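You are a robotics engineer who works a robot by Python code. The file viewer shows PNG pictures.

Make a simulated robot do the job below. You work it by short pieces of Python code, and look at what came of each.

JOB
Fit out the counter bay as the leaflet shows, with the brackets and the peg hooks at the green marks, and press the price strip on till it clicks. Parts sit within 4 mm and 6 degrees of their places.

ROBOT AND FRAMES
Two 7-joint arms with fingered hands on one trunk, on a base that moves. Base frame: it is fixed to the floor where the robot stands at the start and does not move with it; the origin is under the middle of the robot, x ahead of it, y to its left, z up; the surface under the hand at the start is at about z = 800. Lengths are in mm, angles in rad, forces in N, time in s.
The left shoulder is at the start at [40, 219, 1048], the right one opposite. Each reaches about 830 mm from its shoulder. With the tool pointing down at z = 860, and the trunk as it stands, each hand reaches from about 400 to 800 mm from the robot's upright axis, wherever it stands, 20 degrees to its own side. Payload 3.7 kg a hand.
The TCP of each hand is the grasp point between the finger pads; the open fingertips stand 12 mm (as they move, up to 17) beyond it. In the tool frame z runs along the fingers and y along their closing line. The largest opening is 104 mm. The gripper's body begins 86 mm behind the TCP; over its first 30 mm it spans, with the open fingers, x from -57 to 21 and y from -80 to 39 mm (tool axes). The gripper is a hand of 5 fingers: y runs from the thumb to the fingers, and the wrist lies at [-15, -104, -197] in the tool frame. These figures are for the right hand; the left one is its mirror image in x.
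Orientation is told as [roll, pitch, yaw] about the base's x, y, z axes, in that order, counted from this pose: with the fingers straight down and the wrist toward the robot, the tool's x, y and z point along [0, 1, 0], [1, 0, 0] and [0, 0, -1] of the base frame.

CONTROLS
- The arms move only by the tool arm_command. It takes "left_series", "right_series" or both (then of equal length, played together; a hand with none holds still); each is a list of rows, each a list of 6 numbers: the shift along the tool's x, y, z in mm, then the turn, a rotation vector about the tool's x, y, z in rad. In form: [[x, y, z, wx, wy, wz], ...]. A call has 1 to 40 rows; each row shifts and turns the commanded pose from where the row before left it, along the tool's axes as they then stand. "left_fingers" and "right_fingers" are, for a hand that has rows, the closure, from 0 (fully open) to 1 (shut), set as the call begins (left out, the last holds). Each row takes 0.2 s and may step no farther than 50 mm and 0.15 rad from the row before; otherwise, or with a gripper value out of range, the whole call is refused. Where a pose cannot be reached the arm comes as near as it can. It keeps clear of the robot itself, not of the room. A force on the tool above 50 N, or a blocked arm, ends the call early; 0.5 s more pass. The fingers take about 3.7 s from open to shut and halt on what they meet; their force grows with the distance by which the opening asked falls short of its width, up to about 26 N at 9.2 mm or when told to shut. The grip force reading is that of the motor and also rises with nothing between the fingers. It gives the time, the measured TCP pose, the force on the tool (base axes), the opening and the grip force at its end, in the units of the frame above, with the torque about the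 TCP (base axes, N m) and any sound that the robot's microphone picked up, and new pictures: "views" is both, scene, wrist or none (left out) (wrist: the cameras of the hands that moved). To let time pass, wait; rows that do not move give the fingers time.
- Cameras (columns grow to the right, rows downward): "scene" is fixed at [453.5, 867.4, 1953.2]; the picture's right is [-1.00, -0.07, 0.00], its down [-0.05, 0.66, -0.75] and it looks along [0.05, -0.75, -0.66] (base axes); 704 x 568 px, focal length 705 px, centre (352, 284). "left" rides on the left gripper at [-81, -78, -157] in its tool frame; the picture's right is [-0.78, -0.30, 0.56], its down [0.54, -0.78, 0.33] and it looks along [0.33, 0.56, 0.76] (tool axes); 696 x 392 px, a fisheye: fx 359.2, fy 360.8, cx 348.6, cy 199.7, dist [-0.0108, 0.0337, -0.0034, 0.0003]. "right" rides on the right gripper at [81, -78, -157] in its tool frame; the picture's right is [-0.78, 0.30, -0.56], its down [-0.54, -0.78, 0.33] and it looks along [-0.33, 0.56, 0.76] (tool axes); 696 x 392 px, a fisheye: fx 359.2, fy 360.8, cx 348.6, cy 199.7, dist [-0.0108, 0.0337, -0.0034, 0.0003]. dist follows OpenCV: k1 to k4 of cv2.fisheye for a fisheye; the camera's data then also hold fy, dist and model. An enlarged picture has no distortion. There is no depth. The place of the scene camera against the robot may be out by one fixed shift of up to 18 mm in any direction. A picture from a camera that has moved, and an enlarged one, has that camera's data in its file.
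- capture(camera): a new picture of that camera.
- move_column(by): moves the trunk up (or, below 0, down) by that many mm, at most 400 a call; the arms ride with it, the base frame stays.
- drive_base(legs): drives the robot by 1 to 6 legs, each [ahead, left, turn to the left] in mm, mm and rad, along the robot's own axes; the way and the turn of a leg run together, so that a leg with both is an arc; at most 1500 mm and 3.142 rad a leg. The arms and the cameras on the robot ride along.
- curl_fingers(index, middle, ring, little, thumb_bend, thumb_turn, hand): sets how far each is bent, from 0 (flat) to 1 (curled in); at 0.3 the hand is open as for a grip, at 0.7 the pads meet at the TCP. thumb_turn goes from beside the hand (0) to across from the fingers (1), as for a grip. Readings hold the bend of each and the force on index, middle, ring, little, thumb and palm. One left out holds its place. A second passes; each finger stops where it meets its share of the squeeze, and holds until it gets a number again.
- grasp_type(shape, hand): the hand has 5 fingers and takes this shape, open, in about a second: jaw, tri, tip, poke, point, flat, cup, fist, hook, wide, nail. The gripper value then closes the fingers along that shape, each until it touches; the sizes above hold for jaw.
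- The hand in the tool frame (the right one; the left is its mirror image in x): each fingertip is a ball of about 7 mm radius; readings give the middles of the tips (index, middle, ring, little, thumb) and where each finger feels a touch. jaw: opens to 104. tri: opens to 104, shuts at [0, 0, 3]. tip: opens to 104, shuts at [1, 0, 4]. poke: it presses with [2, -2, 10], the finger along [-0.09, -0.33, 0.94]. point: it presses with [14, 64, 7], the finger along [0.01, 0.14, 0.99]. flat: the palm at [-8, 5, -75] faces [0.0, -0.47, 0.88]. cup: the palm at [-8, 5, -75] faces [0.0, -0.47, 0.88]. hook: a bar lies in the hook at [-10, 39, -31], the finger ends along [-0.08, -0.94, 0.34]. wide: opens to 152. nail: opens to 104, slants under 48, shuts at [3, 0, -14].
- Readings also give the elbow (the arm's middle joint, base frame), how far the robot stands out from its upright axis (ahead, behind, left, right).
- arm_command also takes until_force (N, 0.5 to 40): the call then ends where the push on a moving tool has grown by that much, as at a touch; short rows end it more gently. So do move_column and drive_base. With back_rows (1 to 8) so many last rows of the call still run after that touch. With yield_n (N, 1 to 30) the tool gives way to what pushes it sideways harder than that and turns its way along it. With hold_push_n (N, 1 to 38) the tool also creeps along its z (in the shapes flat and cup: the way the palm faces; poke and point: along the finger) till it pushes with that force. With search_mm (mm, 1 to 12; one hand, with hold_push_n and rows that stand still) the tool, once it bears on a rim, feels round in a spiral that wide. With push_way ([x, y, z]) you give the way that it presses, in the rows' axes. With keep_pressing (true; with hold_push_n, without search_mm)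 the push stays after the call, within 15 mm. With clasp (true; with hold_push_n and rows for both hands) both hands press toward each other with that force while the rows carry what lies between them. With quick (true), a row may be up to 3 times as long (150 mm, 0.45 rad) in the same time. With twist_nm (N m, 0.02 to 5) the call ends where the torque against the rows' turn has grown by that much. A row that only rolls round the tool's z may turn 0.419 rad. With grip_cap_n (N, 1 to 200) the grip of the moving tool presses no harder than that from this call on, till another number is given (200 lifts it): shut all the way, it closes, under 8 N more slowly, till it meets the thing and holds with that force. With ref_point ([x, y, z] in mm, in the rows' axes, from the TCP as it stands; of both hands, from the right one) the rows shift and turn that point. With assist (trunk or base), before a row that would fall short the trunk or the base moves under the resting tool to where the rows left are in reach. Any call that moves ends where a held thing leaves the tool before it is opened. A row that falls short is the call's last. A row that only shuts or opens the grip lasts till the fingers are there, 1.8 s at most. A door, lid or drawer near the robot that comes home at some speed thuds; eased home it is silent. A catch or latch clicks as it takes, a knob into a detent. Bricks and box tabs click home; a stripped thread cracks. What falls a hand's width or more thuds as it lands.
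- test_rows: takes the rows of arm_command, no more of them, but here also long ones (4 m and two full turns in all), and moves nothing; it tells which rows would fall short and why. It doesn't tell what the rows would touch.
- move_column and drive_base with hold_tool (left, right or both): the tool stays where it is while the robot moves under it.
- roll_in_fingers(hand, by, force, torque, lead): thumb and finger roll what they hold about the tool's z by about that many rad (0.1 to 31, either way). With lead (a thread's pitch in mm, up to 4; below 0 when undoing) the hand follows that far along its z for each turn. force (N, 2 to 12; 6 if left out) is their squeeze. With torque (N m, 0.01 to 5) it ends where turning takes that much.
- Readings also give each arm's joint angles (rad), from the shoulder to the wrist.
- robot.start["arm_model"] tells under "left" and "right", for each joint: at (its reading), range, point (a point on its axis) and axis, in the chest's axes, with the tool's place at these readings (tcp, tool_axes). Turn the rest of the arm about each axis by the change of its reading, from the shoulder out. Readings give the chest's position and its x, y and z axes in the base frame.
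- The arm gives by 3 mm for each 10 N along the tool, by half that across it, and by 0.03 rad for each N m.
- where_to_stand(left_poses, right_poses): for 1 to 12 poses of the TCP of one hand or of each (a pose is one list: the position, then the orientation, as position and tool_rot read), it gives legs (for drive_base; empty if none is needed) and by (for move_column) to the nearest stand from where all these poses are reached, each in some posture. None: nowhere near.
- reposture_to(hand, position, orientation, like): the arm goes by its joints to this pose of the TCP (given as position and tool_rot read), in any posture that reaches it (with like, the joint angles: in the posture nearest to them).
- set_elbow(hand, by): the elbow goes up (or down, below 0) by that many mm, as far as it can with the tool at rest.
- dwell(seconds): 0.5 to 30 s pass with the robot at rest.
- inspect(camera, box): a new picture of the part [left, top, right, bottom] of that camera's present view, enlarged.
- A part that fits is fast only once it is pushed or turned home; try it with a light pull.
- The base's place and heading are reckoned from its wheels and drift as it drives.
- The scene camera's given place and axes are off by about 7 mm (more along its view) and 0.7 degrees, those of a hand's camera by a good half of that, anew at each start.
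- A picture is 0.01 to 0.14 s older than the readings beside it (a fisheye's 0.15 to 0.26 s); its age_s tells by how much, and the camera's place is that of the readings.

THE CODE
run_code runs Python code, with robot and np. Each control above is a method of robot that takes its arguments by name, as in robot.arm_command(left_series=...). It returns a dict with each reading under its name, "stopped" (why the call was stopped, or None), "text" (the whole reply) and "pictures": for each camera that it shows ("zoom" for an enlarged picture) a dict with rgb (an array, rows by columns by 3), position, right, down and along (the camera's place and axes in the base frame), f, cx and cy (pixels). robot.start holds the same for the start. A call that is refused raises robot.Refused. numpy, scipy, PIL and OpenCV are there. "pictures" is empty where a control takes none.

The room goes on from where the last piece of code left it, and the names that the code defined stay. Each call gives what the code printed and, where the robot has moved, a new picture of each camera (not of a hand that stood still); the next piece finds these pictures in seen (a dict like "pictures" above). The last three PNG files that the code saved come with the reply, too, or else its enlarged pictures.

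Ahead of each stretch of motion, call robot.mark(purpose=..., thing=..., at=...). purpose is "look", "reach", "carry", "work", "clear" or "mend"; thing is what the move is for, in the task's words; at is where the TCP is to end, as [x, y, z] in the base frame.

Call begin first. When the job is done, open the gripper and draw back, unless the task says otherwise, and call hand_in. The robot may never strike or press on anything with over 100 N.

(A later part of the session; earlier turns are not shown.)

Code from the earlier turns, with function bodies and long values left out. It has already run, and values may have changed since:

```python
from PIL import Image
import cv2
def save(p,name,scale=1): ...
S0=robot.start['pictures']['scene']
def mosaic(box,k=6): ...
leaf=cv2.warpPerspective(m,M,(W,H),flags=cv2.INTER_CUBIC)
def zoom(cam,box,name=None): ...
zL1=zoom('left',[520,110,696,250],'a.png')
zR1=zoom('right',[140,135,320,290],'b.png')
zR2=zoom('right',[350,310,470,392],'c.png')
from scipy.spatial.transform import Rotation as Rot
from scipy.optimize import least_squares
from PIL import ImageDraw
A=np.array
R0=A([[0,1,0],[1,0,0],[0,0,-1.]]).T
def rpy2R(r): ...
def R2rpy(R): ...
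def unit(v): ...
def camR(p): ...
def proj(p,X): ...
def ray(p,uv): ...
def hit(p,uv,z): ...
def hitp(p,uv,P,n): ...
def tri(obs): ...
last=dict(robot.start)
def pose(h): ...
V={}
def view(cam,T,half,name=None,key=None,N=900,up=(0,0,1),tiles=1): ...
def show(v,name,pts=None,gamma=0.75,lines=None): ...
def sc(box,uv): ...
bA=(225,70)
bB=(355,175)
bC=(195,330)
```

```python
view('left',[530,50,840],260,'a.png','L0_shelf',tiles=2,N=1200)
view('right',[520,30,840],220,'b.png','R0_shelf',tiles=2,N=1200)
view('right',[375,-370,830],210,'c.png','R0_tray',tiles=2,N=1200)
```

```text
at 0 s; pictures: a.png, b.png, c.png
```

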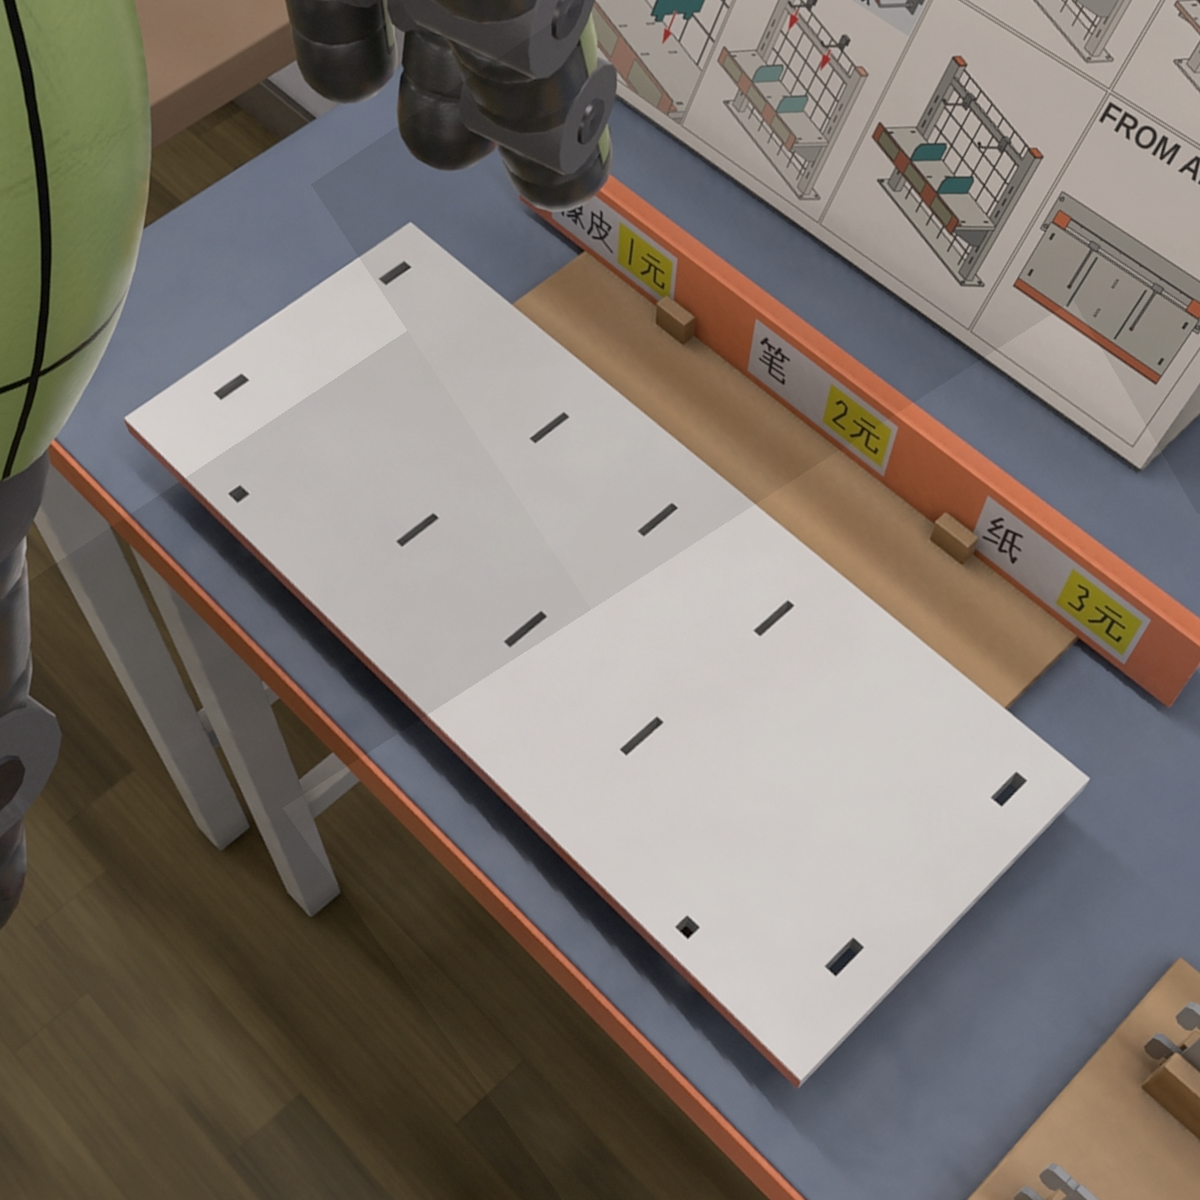

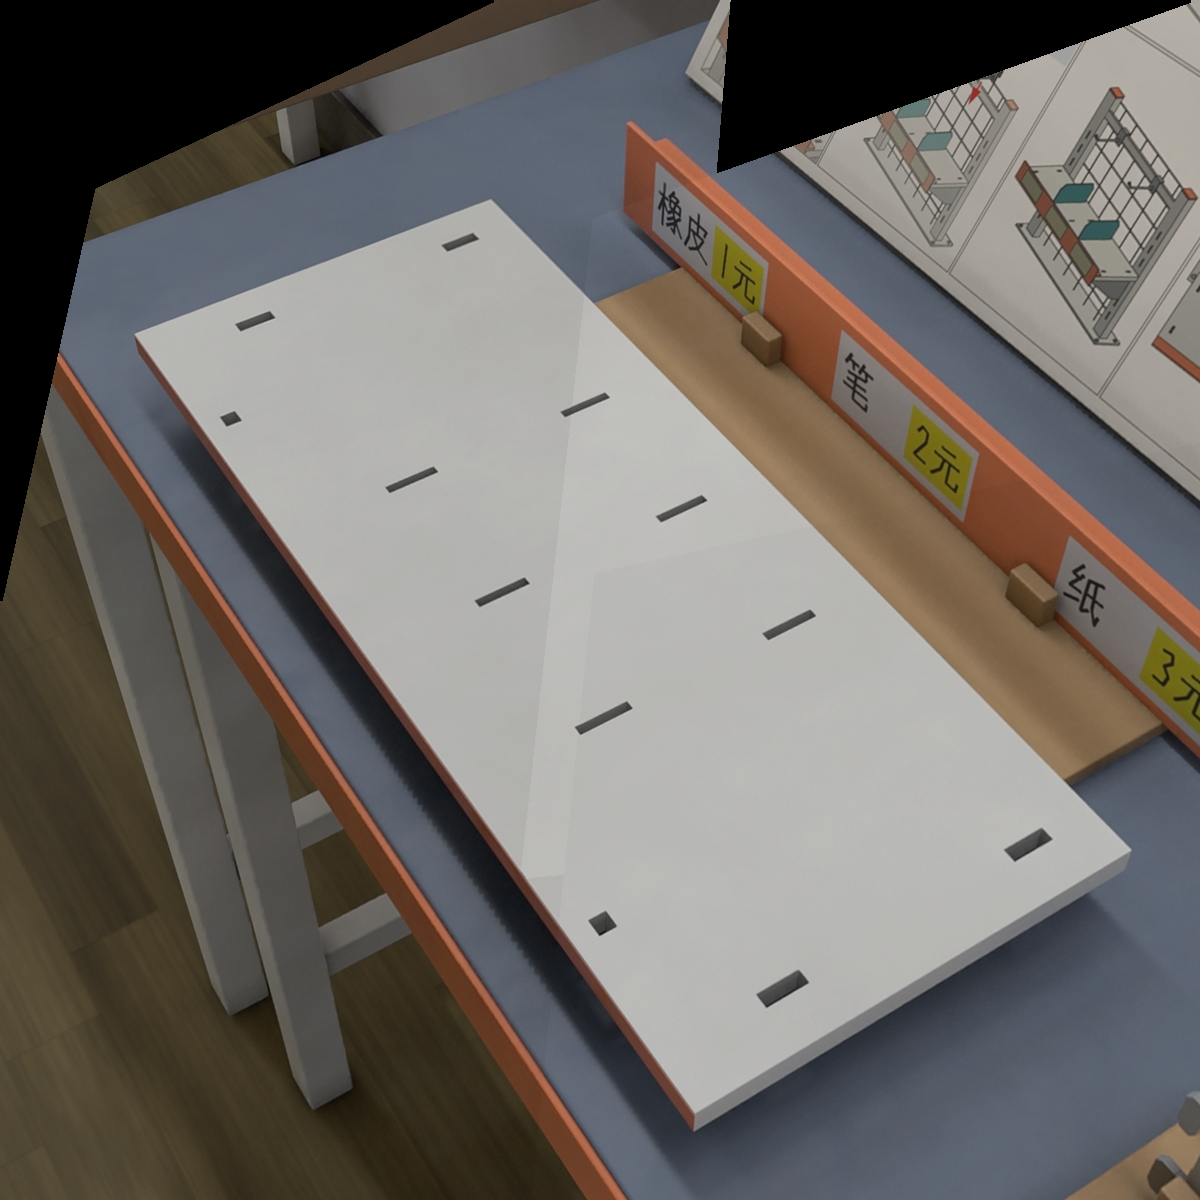

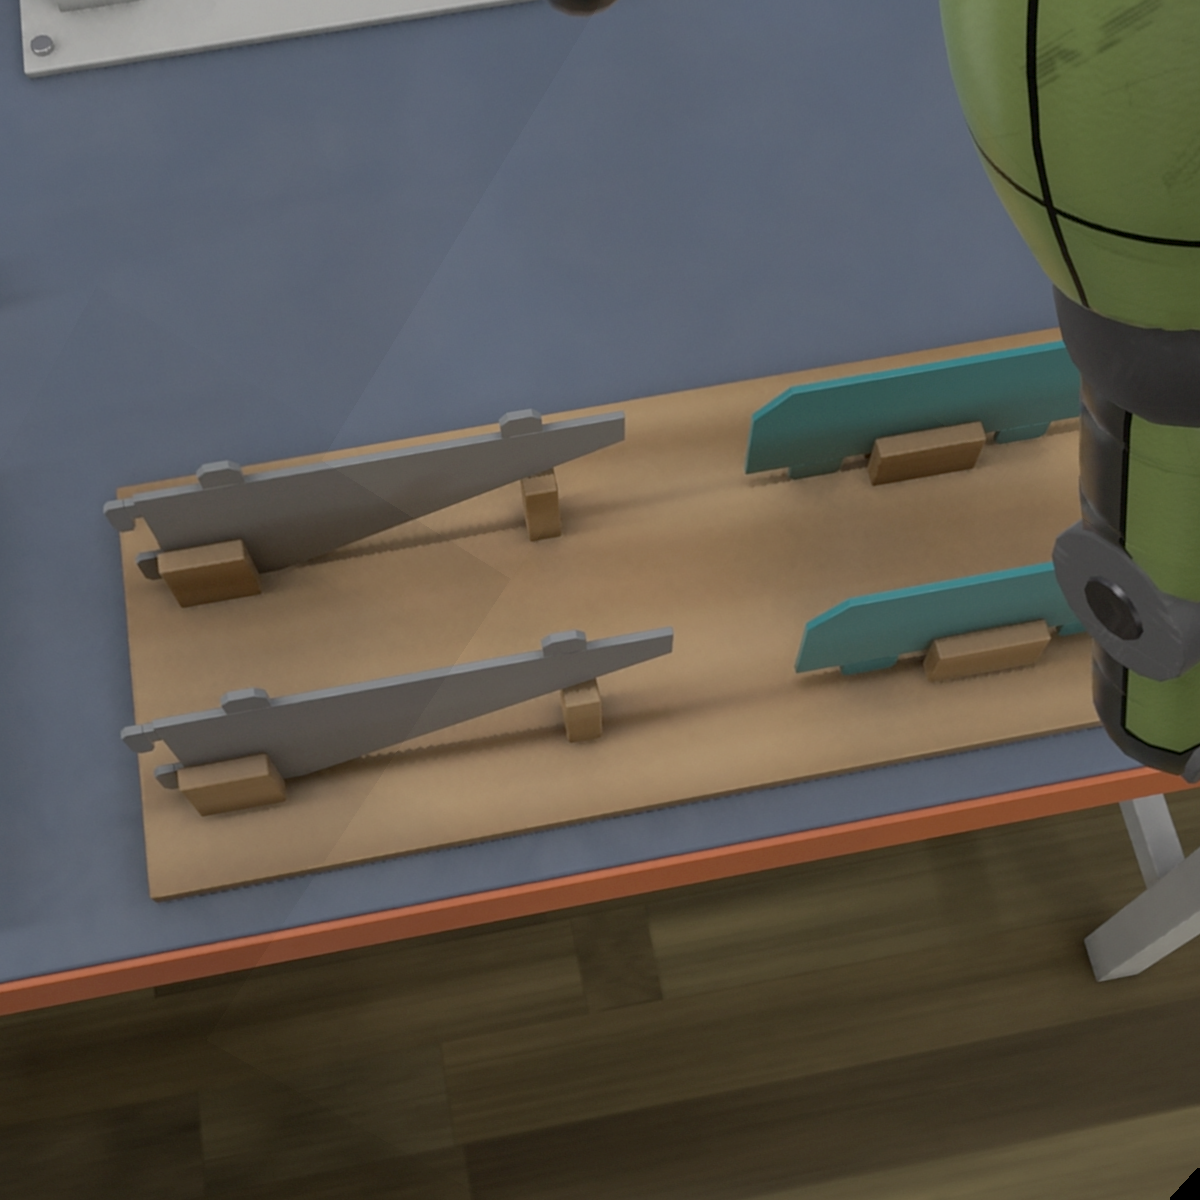

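```python
view('scene',[530,50,840],280,None,'S_shelf',tiles=3,N=1500)
view('scene',[680,-470,980],280,None,'S_bay',tiles=3,N=1500)
view('scene',[375,-400,830],220,'a.png','S_tray',tiles=2,N=1200)
view('left',[375,-370,830],210,'b.png','L0_tray',tiles=2,N=1200)
from scipy import ndimage as ndi
def blob(v,uv,kind='dark',rad=45):
    x,y=int(uv[0]),int(uv[1]); x0=max(x-rad,0);y0=max(y-rad,0)
    c=v['rgb'][y0:y+rad,x0:x+rad].astype(float)
    if kind=='dark':
        g=c.mean(2); bg=np.percentile(g,70); m=g<bg*0.72
    elif kind=='green':
        g=(c[...,1]-c[...,0])/(c.mean(2)+10); g2=c[...,1]-c[...,0]; m=g2>0.5*np.percentile(g2[g>0.2],60)
    m=ndi.binary_fill_holes(m)
    lab,n=ndi.label(m); best=None
    for i in range(1,n+1):
        yy,xx=np.nonzero(lab==i)
        if len(xx)<20: continue
        cc=A([xx.mean()+x0+.5,yy.mean()+y0+.5]); d=np.linalg.norm(cc-uv)
        if best is None or d<best[0]: best=(d,cc)
    if best[0]>8: print('far',uv,best)
    return best[1]
def conv(box,uv,v):
    return proj(v,S0['position']+1000*ray(S0,sc(box,uv)))
OBS=[]  # (landmark, viewkey, uv, sigma_px)
def add(key,d,kind=None,box=None,rad=45,sig=None):
    for n,uv in d.items():
        if box: uv=conv(box,uv,V[key])
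        if kind: uv=blob(V[key],A(uv,float),kind,rad)
        OBS.append((n,key,A(uv,float),sig or (0.5 if kind else 1.5)))
add('S_shelf',dict(hRB=(954,215),hRF=(1222,294),pR=(1272,428),d3B=(848,474),d3F=(1073,545),d2B=(763,635),d2F=(996,711),d1B=(672,808),d1F=(912,890),hLB=(470,1126),hLF=(787,1243),pL=(966,1135)),'dark',bC)
add('S_shelf',dict(cRB=(904,156),cRF=(1368,291),cLF=(914,1363),cLB=(356,1154)),None,bC)
add('L0_shelf',dict(hRB=(1009,789),hRF=(844,957),pR=(687,927),d3B=(774,618),d3F=(641,736),d2B=(657,520),d2F=(525,629),d1B=(549,427),d1F=(417,530),hLB=(395,272),hLF=(231,386),pL=(238,493)),'dark',rad=32)
add('L0_shelf',dict(cRB=(1089,778),cRF=(802,1081),cLF=(124,417),cLB=(411,222)))
add('R0_shelf',dict(hRB=(1028,844),hRF=(782,988),pR=(602,923),d3B=(789,625),d3F=(603,718),d2B=(681,508),d2F=(502,591),d1B=(584,404),d1F=(411,479),hLB=(460,242),hLF=(255,321),pL=(231,418)),'dark',rad=36)
add('R0_shelf',dict(cRB=(1131,850),cRF=(695,1114),cLF=(135,334),cLB=(492,200)))
add('S_bay',dict(gL1a=(222,1160),gL1b=(247,1125),gL2a=(231,1244),gL2b=(256,1210),gR1a=(632,630),gR1b=(650,605),gR2a=(635,709),gR2b=(653,684),gB1=(312,546),gB2=(523,313)),'green',bA,rad=60)
add('L0_bay',dict(gL1a=(166,394),gL1b=(202,386),gL2a=(176,445),gL2b=(211,437),gR1a=(776,270),gR1b=(806,264),gR2a=(765,322),gR2b=(794,316)),'green')
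add('R0_postL',dict(gL1a=(480,435),gL1b=(520,440),gL2a=(480,500),gL2b=(518,505)),'green')
add('R0_bar',dict(gB1=(247,405),gB2=(590,386)),'green',rad=60)
add('S_bay',dict(sFL=(285,1543),sBL=(117,1495),sFR=(709,922)),None,bA)
add('L0_bay',dict(sFL=(187,620),sBL=(169,539),sFR=(790,474)))
add('R0_tray',dict(sFL=(41,43),tLB=(117,488),tLF=(151,897)))
add('S_tray',dict(tLB=(59,1037),tLF=(469,1152),tRF=(733,518),tRB=(378,435)),None,bB)
names=sorted({o[0] for o in OBS})
for n in names:
    ob=[(V[o[1]],o[2]) for o in OBS if o[0]==n]
    if len(ob)>1: print(n,*tri(ob))
```

```text
cLB [673.548 232.289 837.068] [6.7, 7.0, 7.11]
cLF [508.015 285.732 837.099] [6.54, 6.67, 7.21]
cRB [ 545.599 -168.161  840.273] [7.71, 5.35, 6.35]
cRF [ 380.909 -116.368  837.544] [7.79, 4.58, 6.06]
d1B [595.786 110.011 837.939] [6.83, 6.1, 6.49]
d1F [519.677 134.423 837.537] [6.91, 5.89, 6.62]
d2B [574.593  43.08  838.344] [7.08, 5.82, 6.4]
d2F [498.458  67.468 837.795] [7.11, 5.65, 6.45]
d3B [553.254 -23.833 838.645] [7.36, 5.59, 6.37]
d3F [477.295   0.478 838.061] [7.33, 5.36, 6.3]
gB1 [ 700.267 -405.213 1172.247] [3.56, 3.56]
gB2 [ 644.163 -571.406 1175.297] [3.48, 3.48]
gL1a [ 734.725 -300.482  979.841] [6.37, 4.88, 5.18]
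gL1b [ 728.433 -319.811  980.08 ] [6.47, 4.82, 5.27]
gL2a [ 734.866 -300.699  939.778] [6.7, 5.04, 5.54]
gL2b [ 728.501 -320.028  940.16 ] [6.69, 4.94, 5.57]
gR1a [ 614.328 -644.774  989.531] [3.67, 3.67]
gR1b [ 607.985 -663.227  990.048] [3.62, 3.62]
gR2a [ 614.328 -645.009  949.994] [3.99, 3.99]
gR2b [ 608.045 -663.574  950.432] [3.98, 3.98]
hLB [641.406 221.683 837.469] [6.46, 6.61, 6.82]
hLF [546.268 252.409 837.11 ] [6.45, 6.41, 6.91]
hRB [ 526.04  -141.314  839.611] [7.72, 5.23, 6.27]
hRF [ 431.057 -111.205  838.555] [7.86, 4.93, 6.34]
pL [498.149 215.159 837.064] [6.69, 6.05, 6.8]
pR [413.265 -52.876 837.954] [7.68, 4.99, 6.36]
sBL [ 788.123 -295.294  810.806] [4.9, 4.9]
sFL [ 723.251 -280.853  805.404] [7.75, 5.48, 6.72]
sFR [ 586.802 -672.99   819.094] [4.84, 4.84]
tLB [ 506.357 -233.114  801.097] [7.12, 7.12]
tLF [ 354.744 -185.435  799.635] [7.14, 7.14]
at 0 s; pictures: a.png, b.png
```

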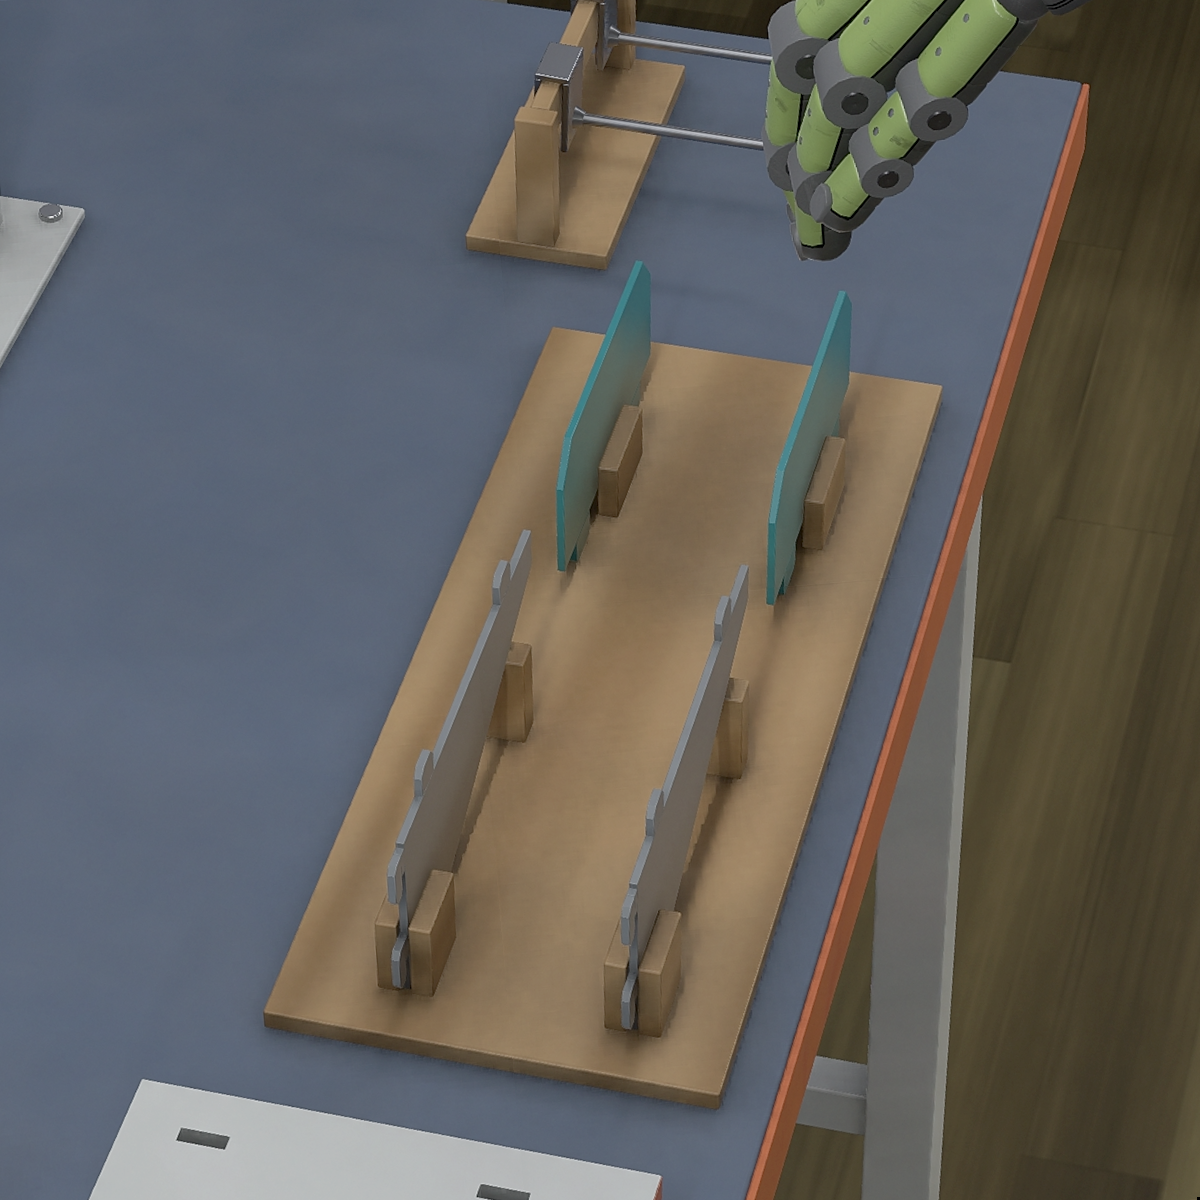

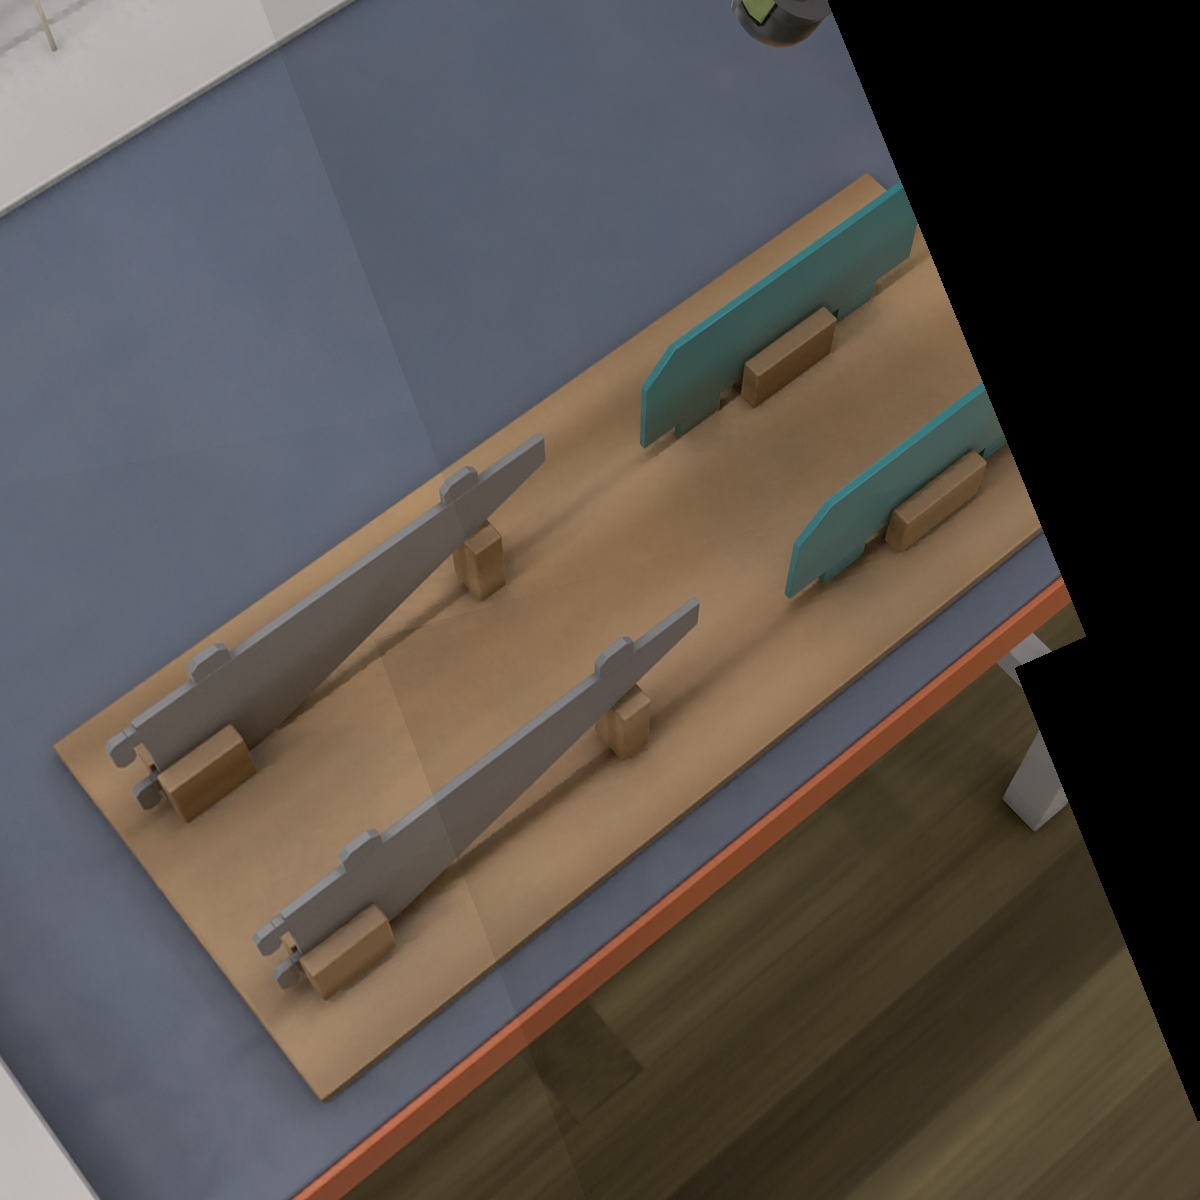

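```python
add('L0_tray',dict(tLB=(54,746),tLF=(322,1098),tRB=(867,173)))
STAND=0
for k in V: V[k]['stand']=0; V[k]['st']=k.split('_')[0]
CAL={'scene':np.zeros(6),'left':np.zeros(6),'right':np.zeros(6)}
STN={}; DRIFT={0:np.zeros(3)}; LM={}
def Rz(a): return Rot.from_rotvec([0,0,a]).as_matrix()
def rv(w): return Rot.from_rotvec(w).as_matrix()
PIV=A([500,-400,0.])
def cor(v,cal=None,stn=None,dr=None):
    cal=cal or CAL; stn=STN if stn is None else stn; dr=dr or DRIFT
    c=cal[v['cam']]; o=dict(v)
    if v['cam']=='scene':
        Q=rv(c[3:]); pos=v['position']+c[:3]
    else:
        Rt=v['tool'][1]; s=stn.get(v.get('st'),np.zeros(6))
        Q=rv(s[3:])@rv(Rt@c[3:]); pos=v['position']+Rt@c[:3]+s[:3]
        d=dr.get(v.get('stand',STAND),np.zeros(3)); Z=Rz(d[2]); Q=Z@Q; pos=Z@(pos-PIV)+PIV+[d[0],d[1],0]
    o['position']=pos
    for k in('right','down','along'): o[k]=Q@v[k]
    return o
LEVEL=[['hRB','hRF','pR','d3B','d3F','d2B','d2F','d1B','d1F','hLB','hLF','pL','cRB','cRF','cLF','cLB'],['gL1a','gL1b','gR1a','gR1b'],['gL2a','gL2b','gR2a','gR2b'],['gB1','gB2'],['sFL','sBL','sFR'],['tLB','tLF','tRB','tRF']]
PLUMB=[('gL1a','gL2a'),('gL1b','gL2b'),('gR1a','gR2a'),('gR1b','gR2b')]
EXTRA=[]
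def BA(verbose=True,spos=0.5,srot=0.0015):
    names=sorted({o[0] for o in OBS}); sts=sorted({V[o[1]]['st'] for o in OBS if V[o[1]]['cam']!='scene'})
    sds=sorted({V[o[1]]['stand'] for o in OBS if V[o[1]]['cam']!='scene'}-{0})
    for n in names:
        if n not in LM:
            ob=[(cor(V[o[1]]),o[2]) for o in OBS if o[0]==n]
            LM[n]=tri(ob)[0] if len({V[o[1]]['st'] for o in OBS if o[0]==n})>1 else hit(*ob[0],810)
    x0=np.concatenate([CAL['scene'],CAL['left'],CAL['right']]+[STN.get(s,np.zeros(6)) for s in sts]+[DRIFT.get(s,np.zeros(3)) for s in sds]+[LM[n] for n in names])
    def unpack(x):
        cal=dict(scene=x[:6],left=x[6:12],right=x[12:18]);i=18
        stn={s:x[i+6*j:i+6*j+6] for j,s in enumerate(sts)};i+=6*len(sts)
        dr={s:x[i+3*j:i+3*j+3] for j,s in enumerate(sds)};dr[0]=np.zeros(3);i+=3*len(sds)
        lm={n:x[i+3*j:i+3*j+3] for j,n in enumerate(names)}
        return cal,stn,dr,lm
    keys=sorted({o[1] for o in OBS}); G={k:[o for o in OBS if o[1]==k] for k in keys}
    def res(x,det=False):
        cal,stn,dr,lm=unpack(x); r=[];D={}
        for k in keys:
            v=cor(V[k],cal,stn,dr); g=G[k]
            e=(proj(v,A([lm[o[0]] for o in g]))-A([o[2] for o in g])); D[k]=e
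            r.append((e/A([o[3] for o in g])[:,None]).ravel())
        if det: return D
        r+=[cal['scene'][:3]/12,cal['scene'][3:]/0.01]
        for h in('left','right'): r+=[cal[h][:3]/3,cal[h][3:]/0.006]
        for s in sts: r+=[stn[s][:3]/spos,stn[s][3:]/srot]
        for s in sds: r+=[dr[s]/[20,20,.03]]
        for g in LEVEL:
            z=A([lm[n][2] for n in g if n in lm])
            if len(z)>1: r.append((z-z.mean())/0.2)
        for a,b in PLUMB:
            if a in lm and b in lm: r.append((lm[a]-lm[b])[:2]/0.1)
        for f in EXTRA: r.append(np.atleast_1d(f(cal,stn,dr,lm)))
        return np.concatenate(r)
    s=least_squares(res,x0,x_scale='jac',loss='soft_l1',f_scale=2)
    cal,stn,dr,lm=unpack(s.x); CAL.update(cal);STN.update(stn);DRIFT.update(dr);LM.update(lm)
    sd=np.sqrt(np.diag(np.linalg.pinv(s.jac.T@s.jac,rcond=1e-14))); global SD; SD=unpack(sd)
    if verbose:
        print('cost',s.cost)
        for h in CAL: print(h,CAL[h][:3],CAL[h][3:]*1000,'sd',SD[0][h][:3],SD[0][h][3:]*1000)
        for h in stn: print(h,stn[h][:3],stn[h][3:]*1000)
        for h in dr: print('drift',h,dr[h][:2],dr[h][2]*1000)
        for k,e in res(s.x,True).items(): 
            n=np.linalg.norm(e,axis=1); print(k,'rms %.2f max %.2f'%(np.sqrt((n**2).mean()),n.max()),G[k][n.argmax()][0],end=' | ')
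        print()
BA()
for n in LM: print(n,LM[n],SD[3][n])
```

```text
cost 6.000048108984112
scene [0.252 0.109 3.164] [-1.339 -6.931  4.631] sd [5.236 9.86  5.688] [1.066 1.599 3.787]
left [-0.448  1.134  1.282] [-1.481 -2.648  1.024] sd [2.17  2.234 2.237] [2.392 1.686 3.858]
right [ 0.441 -1.15  -1.075] [-3.7    8.616 -0.159] sd [2.342 2.271 2.285] [2.226 1.694 3.849]
L0 [ 0.031 -0.012 -0.035] [-0.162 -0.092 -0.064]
R0 [-0.031  0.012  0.029] [ 0.442 -0.221  0.01 ]
drift 0 [0. 0.] 0.0
L0_bay rms 0.12 max 0.29 sFR | L0_shelf rms 0.35 max 0.99 cLF | L0_tray rms 0.70 max 0.79 tRB | R0_bar rms 0.12 max 0.15 gB1 | R0_postL rms 0.14 max 0.21 gL1a | R0_shelf rms 0.33 max 1.12 cLB | R0_tray rms 0.81 max 1.12 tLB | S_bay rms 0.16 max 0.40 sFL | S_shelf rms 0.41 max 1.10 cLB | S_tray rms 0.67 max 0.83 tLB | 
cLB [678.542 233.454 840.75 ] [5.262 4.632 5.918]
cLF [512.437 286.031 840.812] [4.096 4.838 5.916]
cRB [ 551.94  -167.887  840.801] [4.039 2.58  5.917]
cRF [ 385.786 -115.873  840.761] [2.909 2.339 5.917]
d1B [601.03  110.917 840.783] [4.517 3.646 5.918]
d1F [524.492 135.011 840.79 ] [3.968 3.699 5.914]
d2B [579.994  43.915 840.808] [4.303 3.213 5.917]
d2F [503.378  68.041 840.791] [3.753 3.236 5.914]
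d3B [558.797 -23.101 840.763] [4.102 2.854 5.917]
d3F [482.325   1.039 840.787] [3.556 2.838 5.914]
gB1 [ 712.198 -407.917 1172.998] [5.364 3.717 3.304]
gB2 [ 657.862 -580.14  1173.055] [5.089 4.82  3.3  ]
gL1a [ 744.333 -302.145  978.509] [5.589 3.286 4.778]
gL1b [ 738.181 -321.781  978.484] [5.545 3.353 4.778]
gL2a [ 744.333 -302.154  938.364] [5.59  3.287 5.112]
gL2b [ 738.175 -321.797  938.419] [5.546 3.353 5.112]
gR1a [ 629.729 -665.818  978.52 ] [4.993 5.514 4.78 ]
gR1b [ 623.544 -685.434  978.528] [4.976 5.67  4.78 ]
gR2a [ 629.724 -665.817  938.352] [4.994 5.514 5.114]
gR2b [ 623.544 -685.43   938.335] [4.977 5.67  5.114]
hLB [646.474 222.716 840.8  ] [4.98  4.488 5.921]
hLF [550.872 252.963 840.801] [4.299 4.599 5.915]
hRB [ 531.982 -140.872  840.784] [3.869 2.521 5.917]
hRF [ 436.265 -110.724  840.806] [3.2   2.392 5.915]
pL [502.686 215.527 840.773] [3.914 4.261 5.912]
pR [418.214 -52.439 840.81 ] [3.107 2.524 5.914]
sBL [ 801.973 -303.369  804.212] [6.135 3.562 6.301]
sFL [ 732.063 -281.543  804.206] [5.524 3.244 6.298]
sFR [ 602.011 -695.092  804.216] [4.894 5.866 6.302]
tLB [ 514.201 -230.447  804.032] [3.775 2.615 6.273]
tLF [ 361.896 -182.678  804.058] [2.796 2.3   6.273]
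tRB [ 396.558 -603.041  804.051] [3.449 4.893 6.276]
tRF [ 244.374 -555.219  804.047] [2.887 4.499 6.276]
at 0 s; pictures: none, as the robot has not moved
```

```python
EXTRA[:]=[lambda c,s,d,lm:(np.linalg.norm(lm['gL1a']-lm['gR1a'])-380)/0.3]
BA(False)
def setbay():
    global YAW,RB,OB
    gl=(LM['gL1a']+LM['gL1b']+LM['gL2a']+LM['gL2b'])/4; gr=(LM['gR1a']+LM['gR1b']+LM['gR2a']+LM['gR2b'])/4
    d=gl-gr; YAW=np.arctan2(d[1],d[0])-np.pi/2; RB=Rz(YAW); OB=(gl+gr)/2; OB[2]=0
setbay()
def B(P): return (A(P,float)-OB)@RB
def Wd(p): return A(p,float)@RB.T+OB
print(YAW,np.degrees(YAW),OB)
for n in LM: print(n,B(LM[n]))
print('robot',B([0,0,0]))
def T3(*ob):
    X,e=tri([(cor(V[k]),uv) for k,uv in ob]); return B(X),e
print('tip far',T3(('S_tray',(527,532)),('L0_tray',(542,436)),('R0_tray',(624,413))))
print('tip near',T3(('S_tray',(744,566)),('L0_tray',(697,600)),('R0_tray',(672,629))))
print('heel far',T3(('S_tray',(400,845)),('L0_tray',(132,724)),('R0_tray',(133,497))))
print('heel near',T3(('S_tray',(633,885)),('L0_tray',(282,914)),('R0_tray',(151,724))))
def ortho(key,O,ex,ey,w,h,k=5,name=None,grid=10,gamma=0.7,lines=None):
    """plane in bay coords; O = top-left; ex right, ey down"""
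    v=cor(V[key] if isinstance(key,str) else key); O=A(O,float);ex=A(ex,float);ey=A(ey,float)
    jj,ii=np.meshgrid((np.arange(int(w*k))+.5)/k,(np.arange(int(h*k))+.5)/k)
    P=Wd(O+jj[...,None]*ex+ii[...,None]*ey); uv=(proj(v,P)-.5).astype(np.float32)
    im=cv2.remap(v['rgb'],uv[...,0],uv[...,1],cv2.INTER_CUBIC); im=(255*(im/255.)**gamma).astype(np.uint8)
    im=Image.fromarray(im); d=ImageDraw.Draw(im)
    if grid:
        a0=O@np.abs(ex); sa=ex.sum(); b0=O@np.abs(ey); sb=ey.sum()
        As=[a for a in np.arange(-2000,2000,grid) if 0<=(a-a0)*sa<=w]; Bs=[b for b in np.arange(-2000,2000,grid) if 0<=(b-b0)*sb<=h]
        for a in As: d.text(((a-a0)*sa*k+1,0),str(a),fill=(255,255,0))
        for b in Bs: d.text((0,(b-b0)*sb*k),str(b),fill=(255,255,0))
        for a in As:
            for b in Bs:
                x=(a-a0)*sa*k;y=(b-b0)*sb*k; d.line([x-2,y,x+2,y],fill=(255,0,0)); d.line([x,y-2,x,y+2],fill=(255,0,0))
    if name: im.save(name)
    return A(im)
```

```text
-0.3053579791740606 -17.49572344731736 [ 682.336 -492.651    0.   ]
cLB [-223.035  689.663  842.716]
cLF [-396.681  689.868  842.777]
cRB [-223.127  270.233  842.767]
cRF [-396.647  269.888  842.726]
d1B [-260.     549.959  842.749]
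d1F [-339.972  549.927  842.756]
d2B [-259.92   479.967  842.773]
d2F [-339.976  479.942  842.756]
d3B [-259.989  409.913  842.728]
d3F [-339.912  409.945  842.752]
gB1 [   1.137   90.083 1173.841]
gB2 [   1.088  -89.905 1173.895]
gL1a [ -0.018 200.26  980.009]
gL1b [  0.017 179.753 979.984]
gL2a [ -0.015 200.252 939.998]
gL2b [  0.016 179.736 940.052]
gR1a [   0.001 -179.749  980.023]
gR1b [   0.002 -200.252  980.029]
gR2a [  -0.004 -179.75   939.988]
gR2b [   0.001 -200.249  939.97 ]
hLB [-250.3    669.847  842.766]
hLF [-350.238  669.952  842.767]
hRB [-250.191  289.932  842.749]
hRF [-350.208  289.908  842.771]
pL [-384.824  619.928  842.739]
pR [-384.83   339.901  842.775]
sBL [ 55.131 216.374 806.297]
sFL [-17.858 216.172 806.291]
sFR [ -17.577 -215.882  806.302]
tLB [-240.256  199.46   806.12 ]
tLF [-399.34   199.23   806.146]
tRB [-240.445 -189.947  806.14 ]
tRF [-399.435 -190.093  806.135]
robot [-798.878  264.727    0.   ]
tip far (array([-284.578,   12.825,  875.975]), [0.29, 0.27, 0.56])
tip near (array([-364.494,   12.885,  876.272]), [0.14, 0.25, 0.36])
heel far (array([-284.527,  177.894,  876.425]), [0.54, 0.23, 0.33])
heel near (array([-364.707,  177.968,  876.733]), [0.25, 0.42, 0.29])
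at 0 s; pictures: none, as the robot has not moved
```

```python
view('right',Wd([-285,105,850]),110,None,'R0_br',tiles=2,N=1400)
view('right',Wd([-285,-100,850]),100,None,'R0_dv',tiles=2,N=1400)
view('right',Wd([0,190,960]),70,None,'R0_sl',tiles=1,N=900)
for k in V: V[k].setdefault('stand',0); V[k].setdefault('st',k.split('_')[0])
ortho('R0_br',[-286.5,205,895],[0,-1,0],[0,0,-1],205,100,7,'a.png');
ortho('R0_dv',[-286.5,-20,895],[0,-1,0],[0,0,-1],160,100,7,'b.png');
ortho('R0_sl',[0,220,1010],[0,-1,0],[0,0,-1],60,100,10,'c.png');
```

```text
at 0 s; pictures: a.png, b.png, c.png
```

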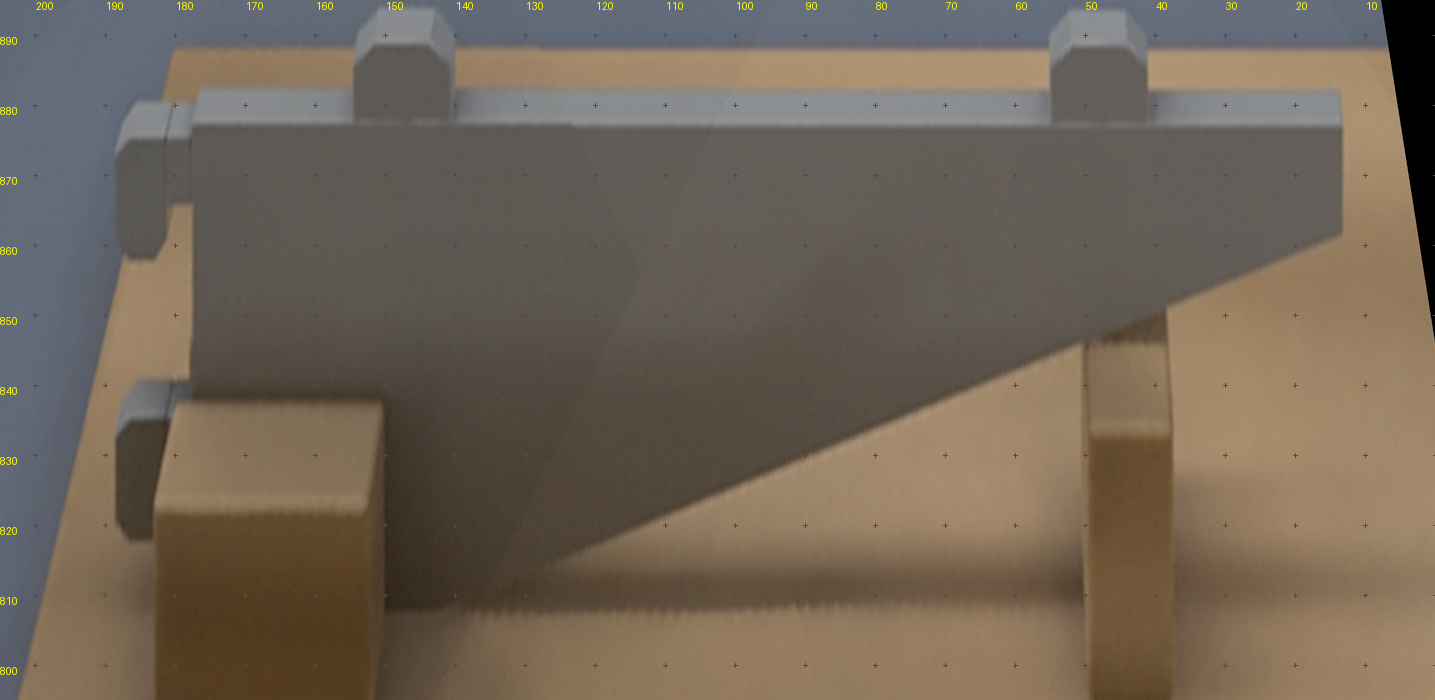

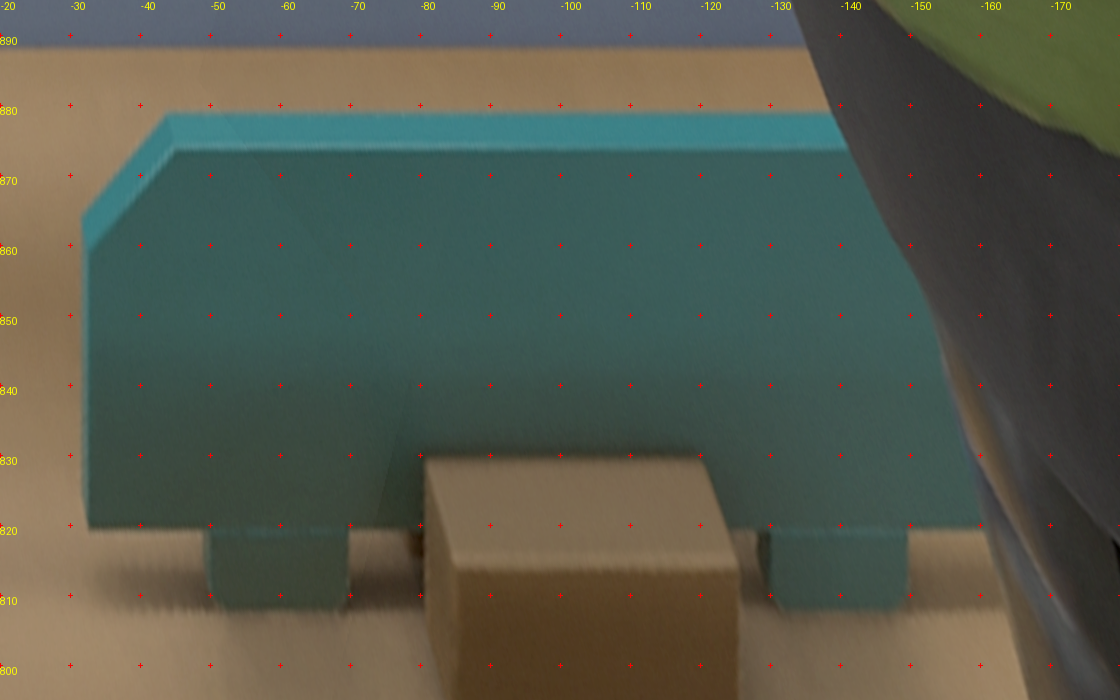

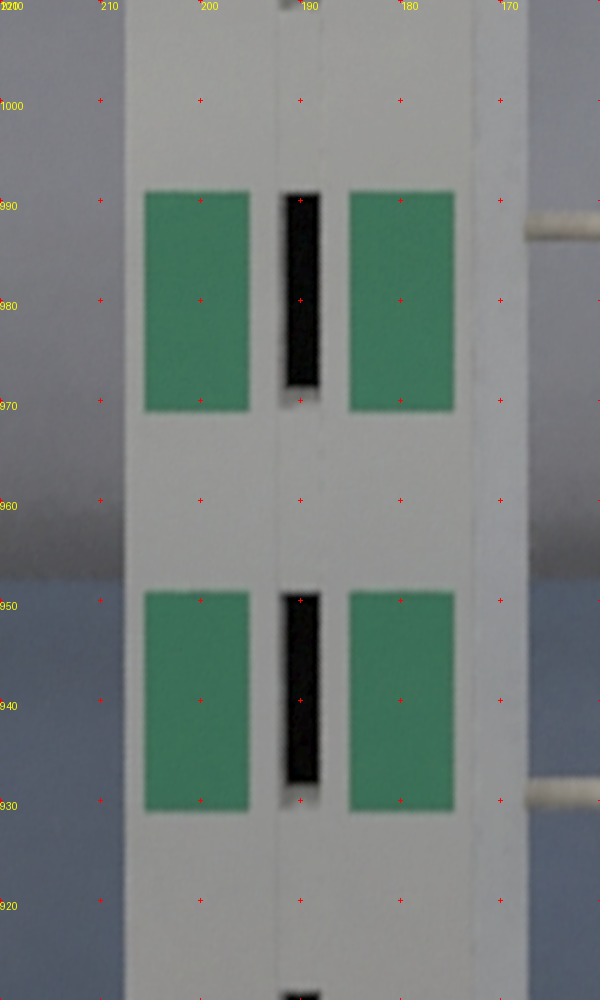

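```python
def vw(cam,Tb,half,key,name=None,**k):
    d=DRIFT.get(STAND,np.zeros(3)); T=Wd(Tb)
    if cam!='scene': T=Rz(-d[2])@(T-PIV-[d[0],d[1],0])+PIV
    else: T=S0['position']+rv(-CAL['scene'][3:])@(T-S0['position']-CAL['scene'][:3])
    v=view(cam,T,half,name,key,**k); v['stand']=STAND; v['st']=key.split('_')[0]; return v
vw('scene',[-150,690,835],70,'S_stripL','a.png')
vw('right',[-150,275,835],60,'R0_stripR','b.png')
vw('scene',[-280,-340,850],110,'S_hooks','c.png',N=1100);
```

```text
at 0 s; pictures: a.png, b.png, c.png
```

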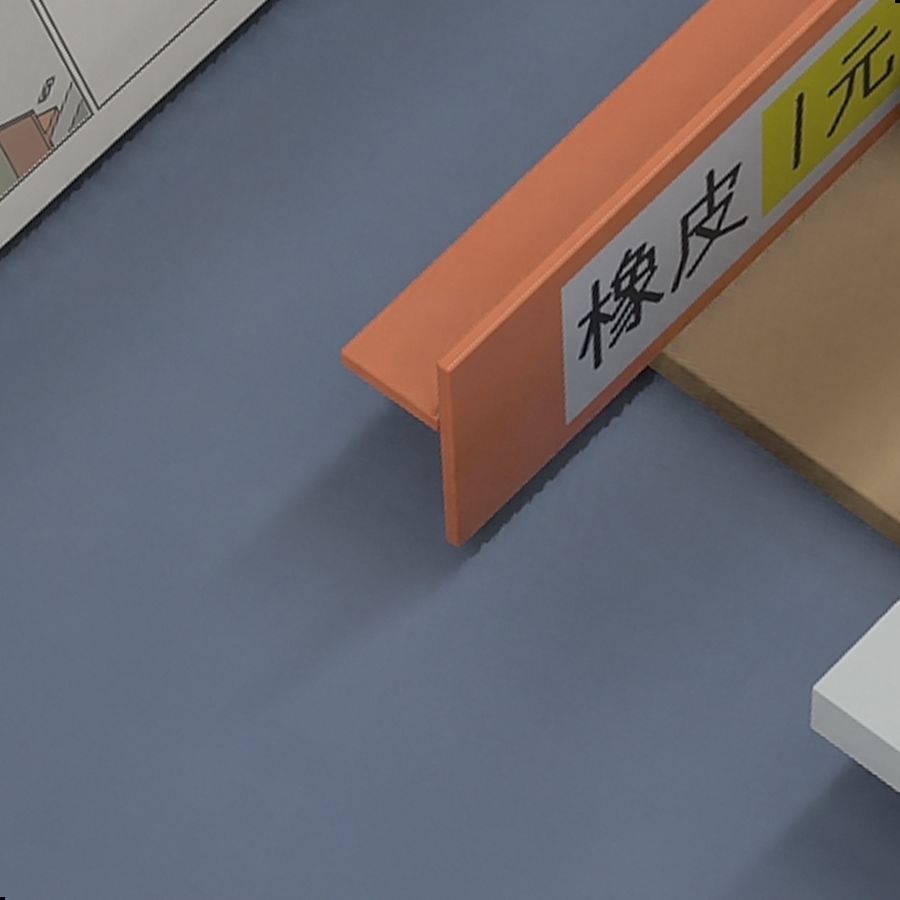

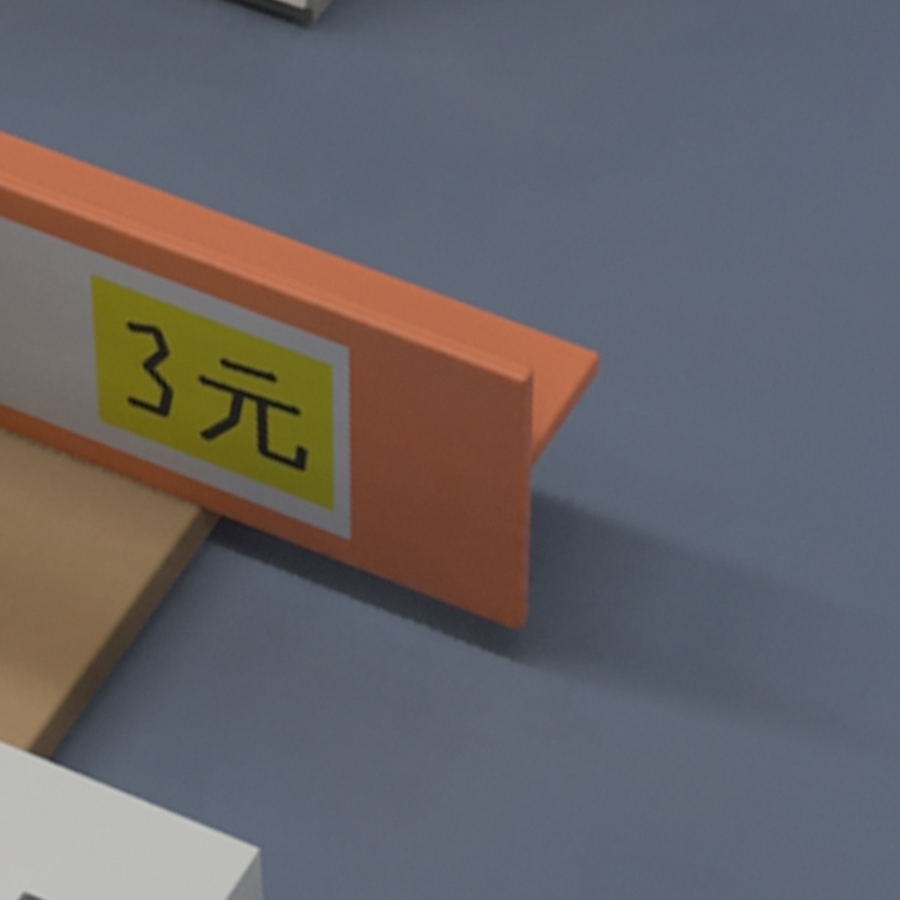

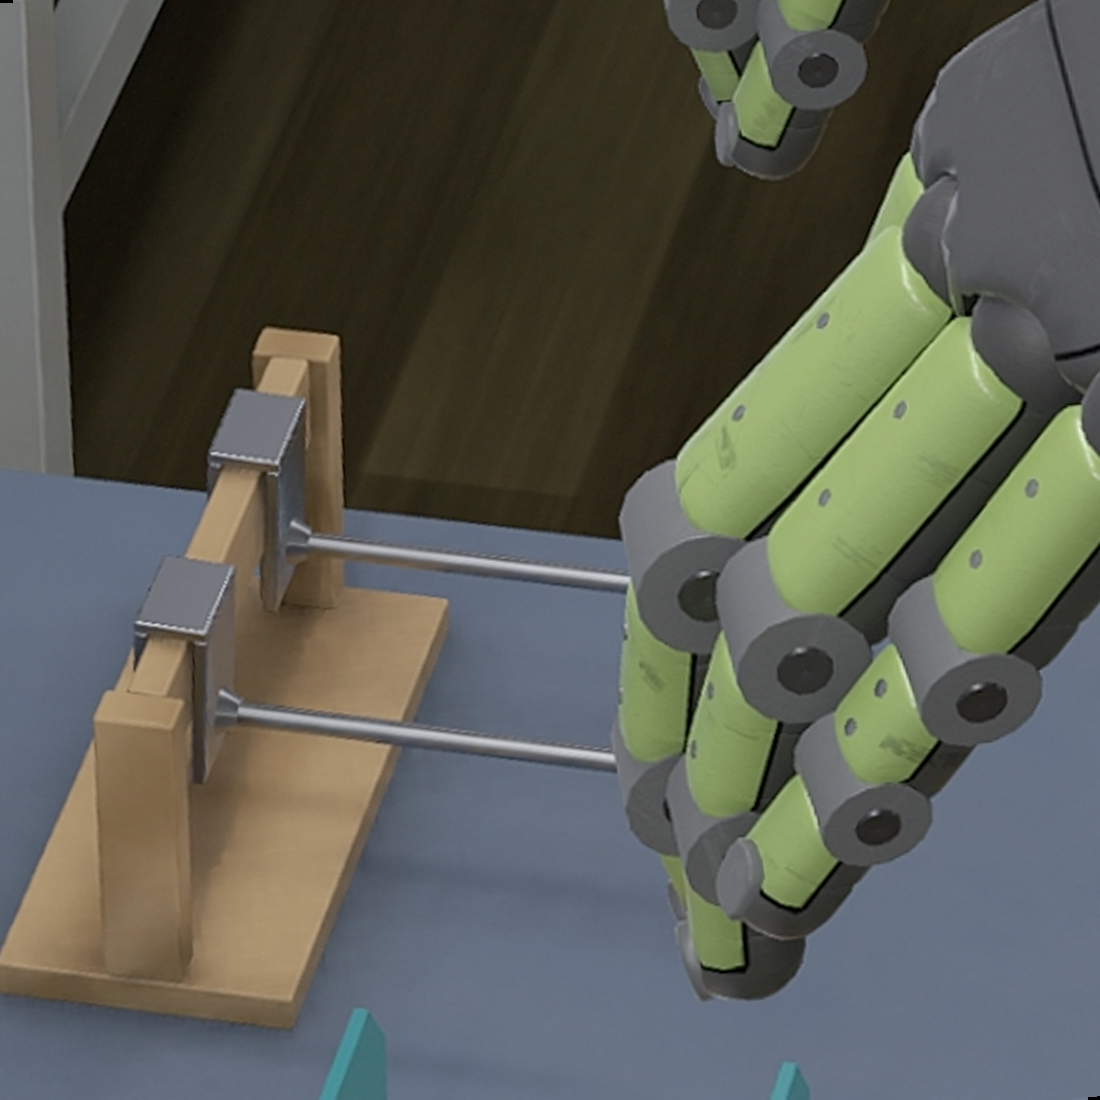

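```python
def HP(key,uv,axis,val):
    n=np.eye(3)['xyz'.index(axis)]; return B(hitp(cor(V[key]),uv,Wd(n*val),RB@n))
for uv in [(450,370),(438,364),(458,545),(341,351),(342,362),(437,417)]: print(uv,HP('S_stripL',uv,'y',690))
for uv in [(524,382),(522,630),(599,354),(598,371)]: print(uv,HP('R0_stripR',uv,'y',270))
vw('right',[-290,-330,870],100,'R0_hooks','a.png',N=1100)
save(leaf[590:1100,30:480],'b.png',2)
ortho('S_tray',[-286.5,-20,895],[0,-1,0],[0,0,-1],160,100,7,'c.png');
```

```text
(450, 370) [-150.177  690.     857.933]
(438, 364) [-147.724  690.     857.155]
(458, 545) [-151.477  690.     808.65 ]
(341, 351) [-127.457  690.     840.548]
(342, 362) [-127.6    690.     837.559]
(437, 417) [-147.375  690.     841.8  ]
(524, 382) [-150.114  270.     857.024]
(522, 630) [-150.455  270.     806.421]
(599, 354) [-127.454  270.     840.203]
(598, 371) [-127.665  270.     836.986]
at 0 s; pictures: a.png, b.png, c.png
```

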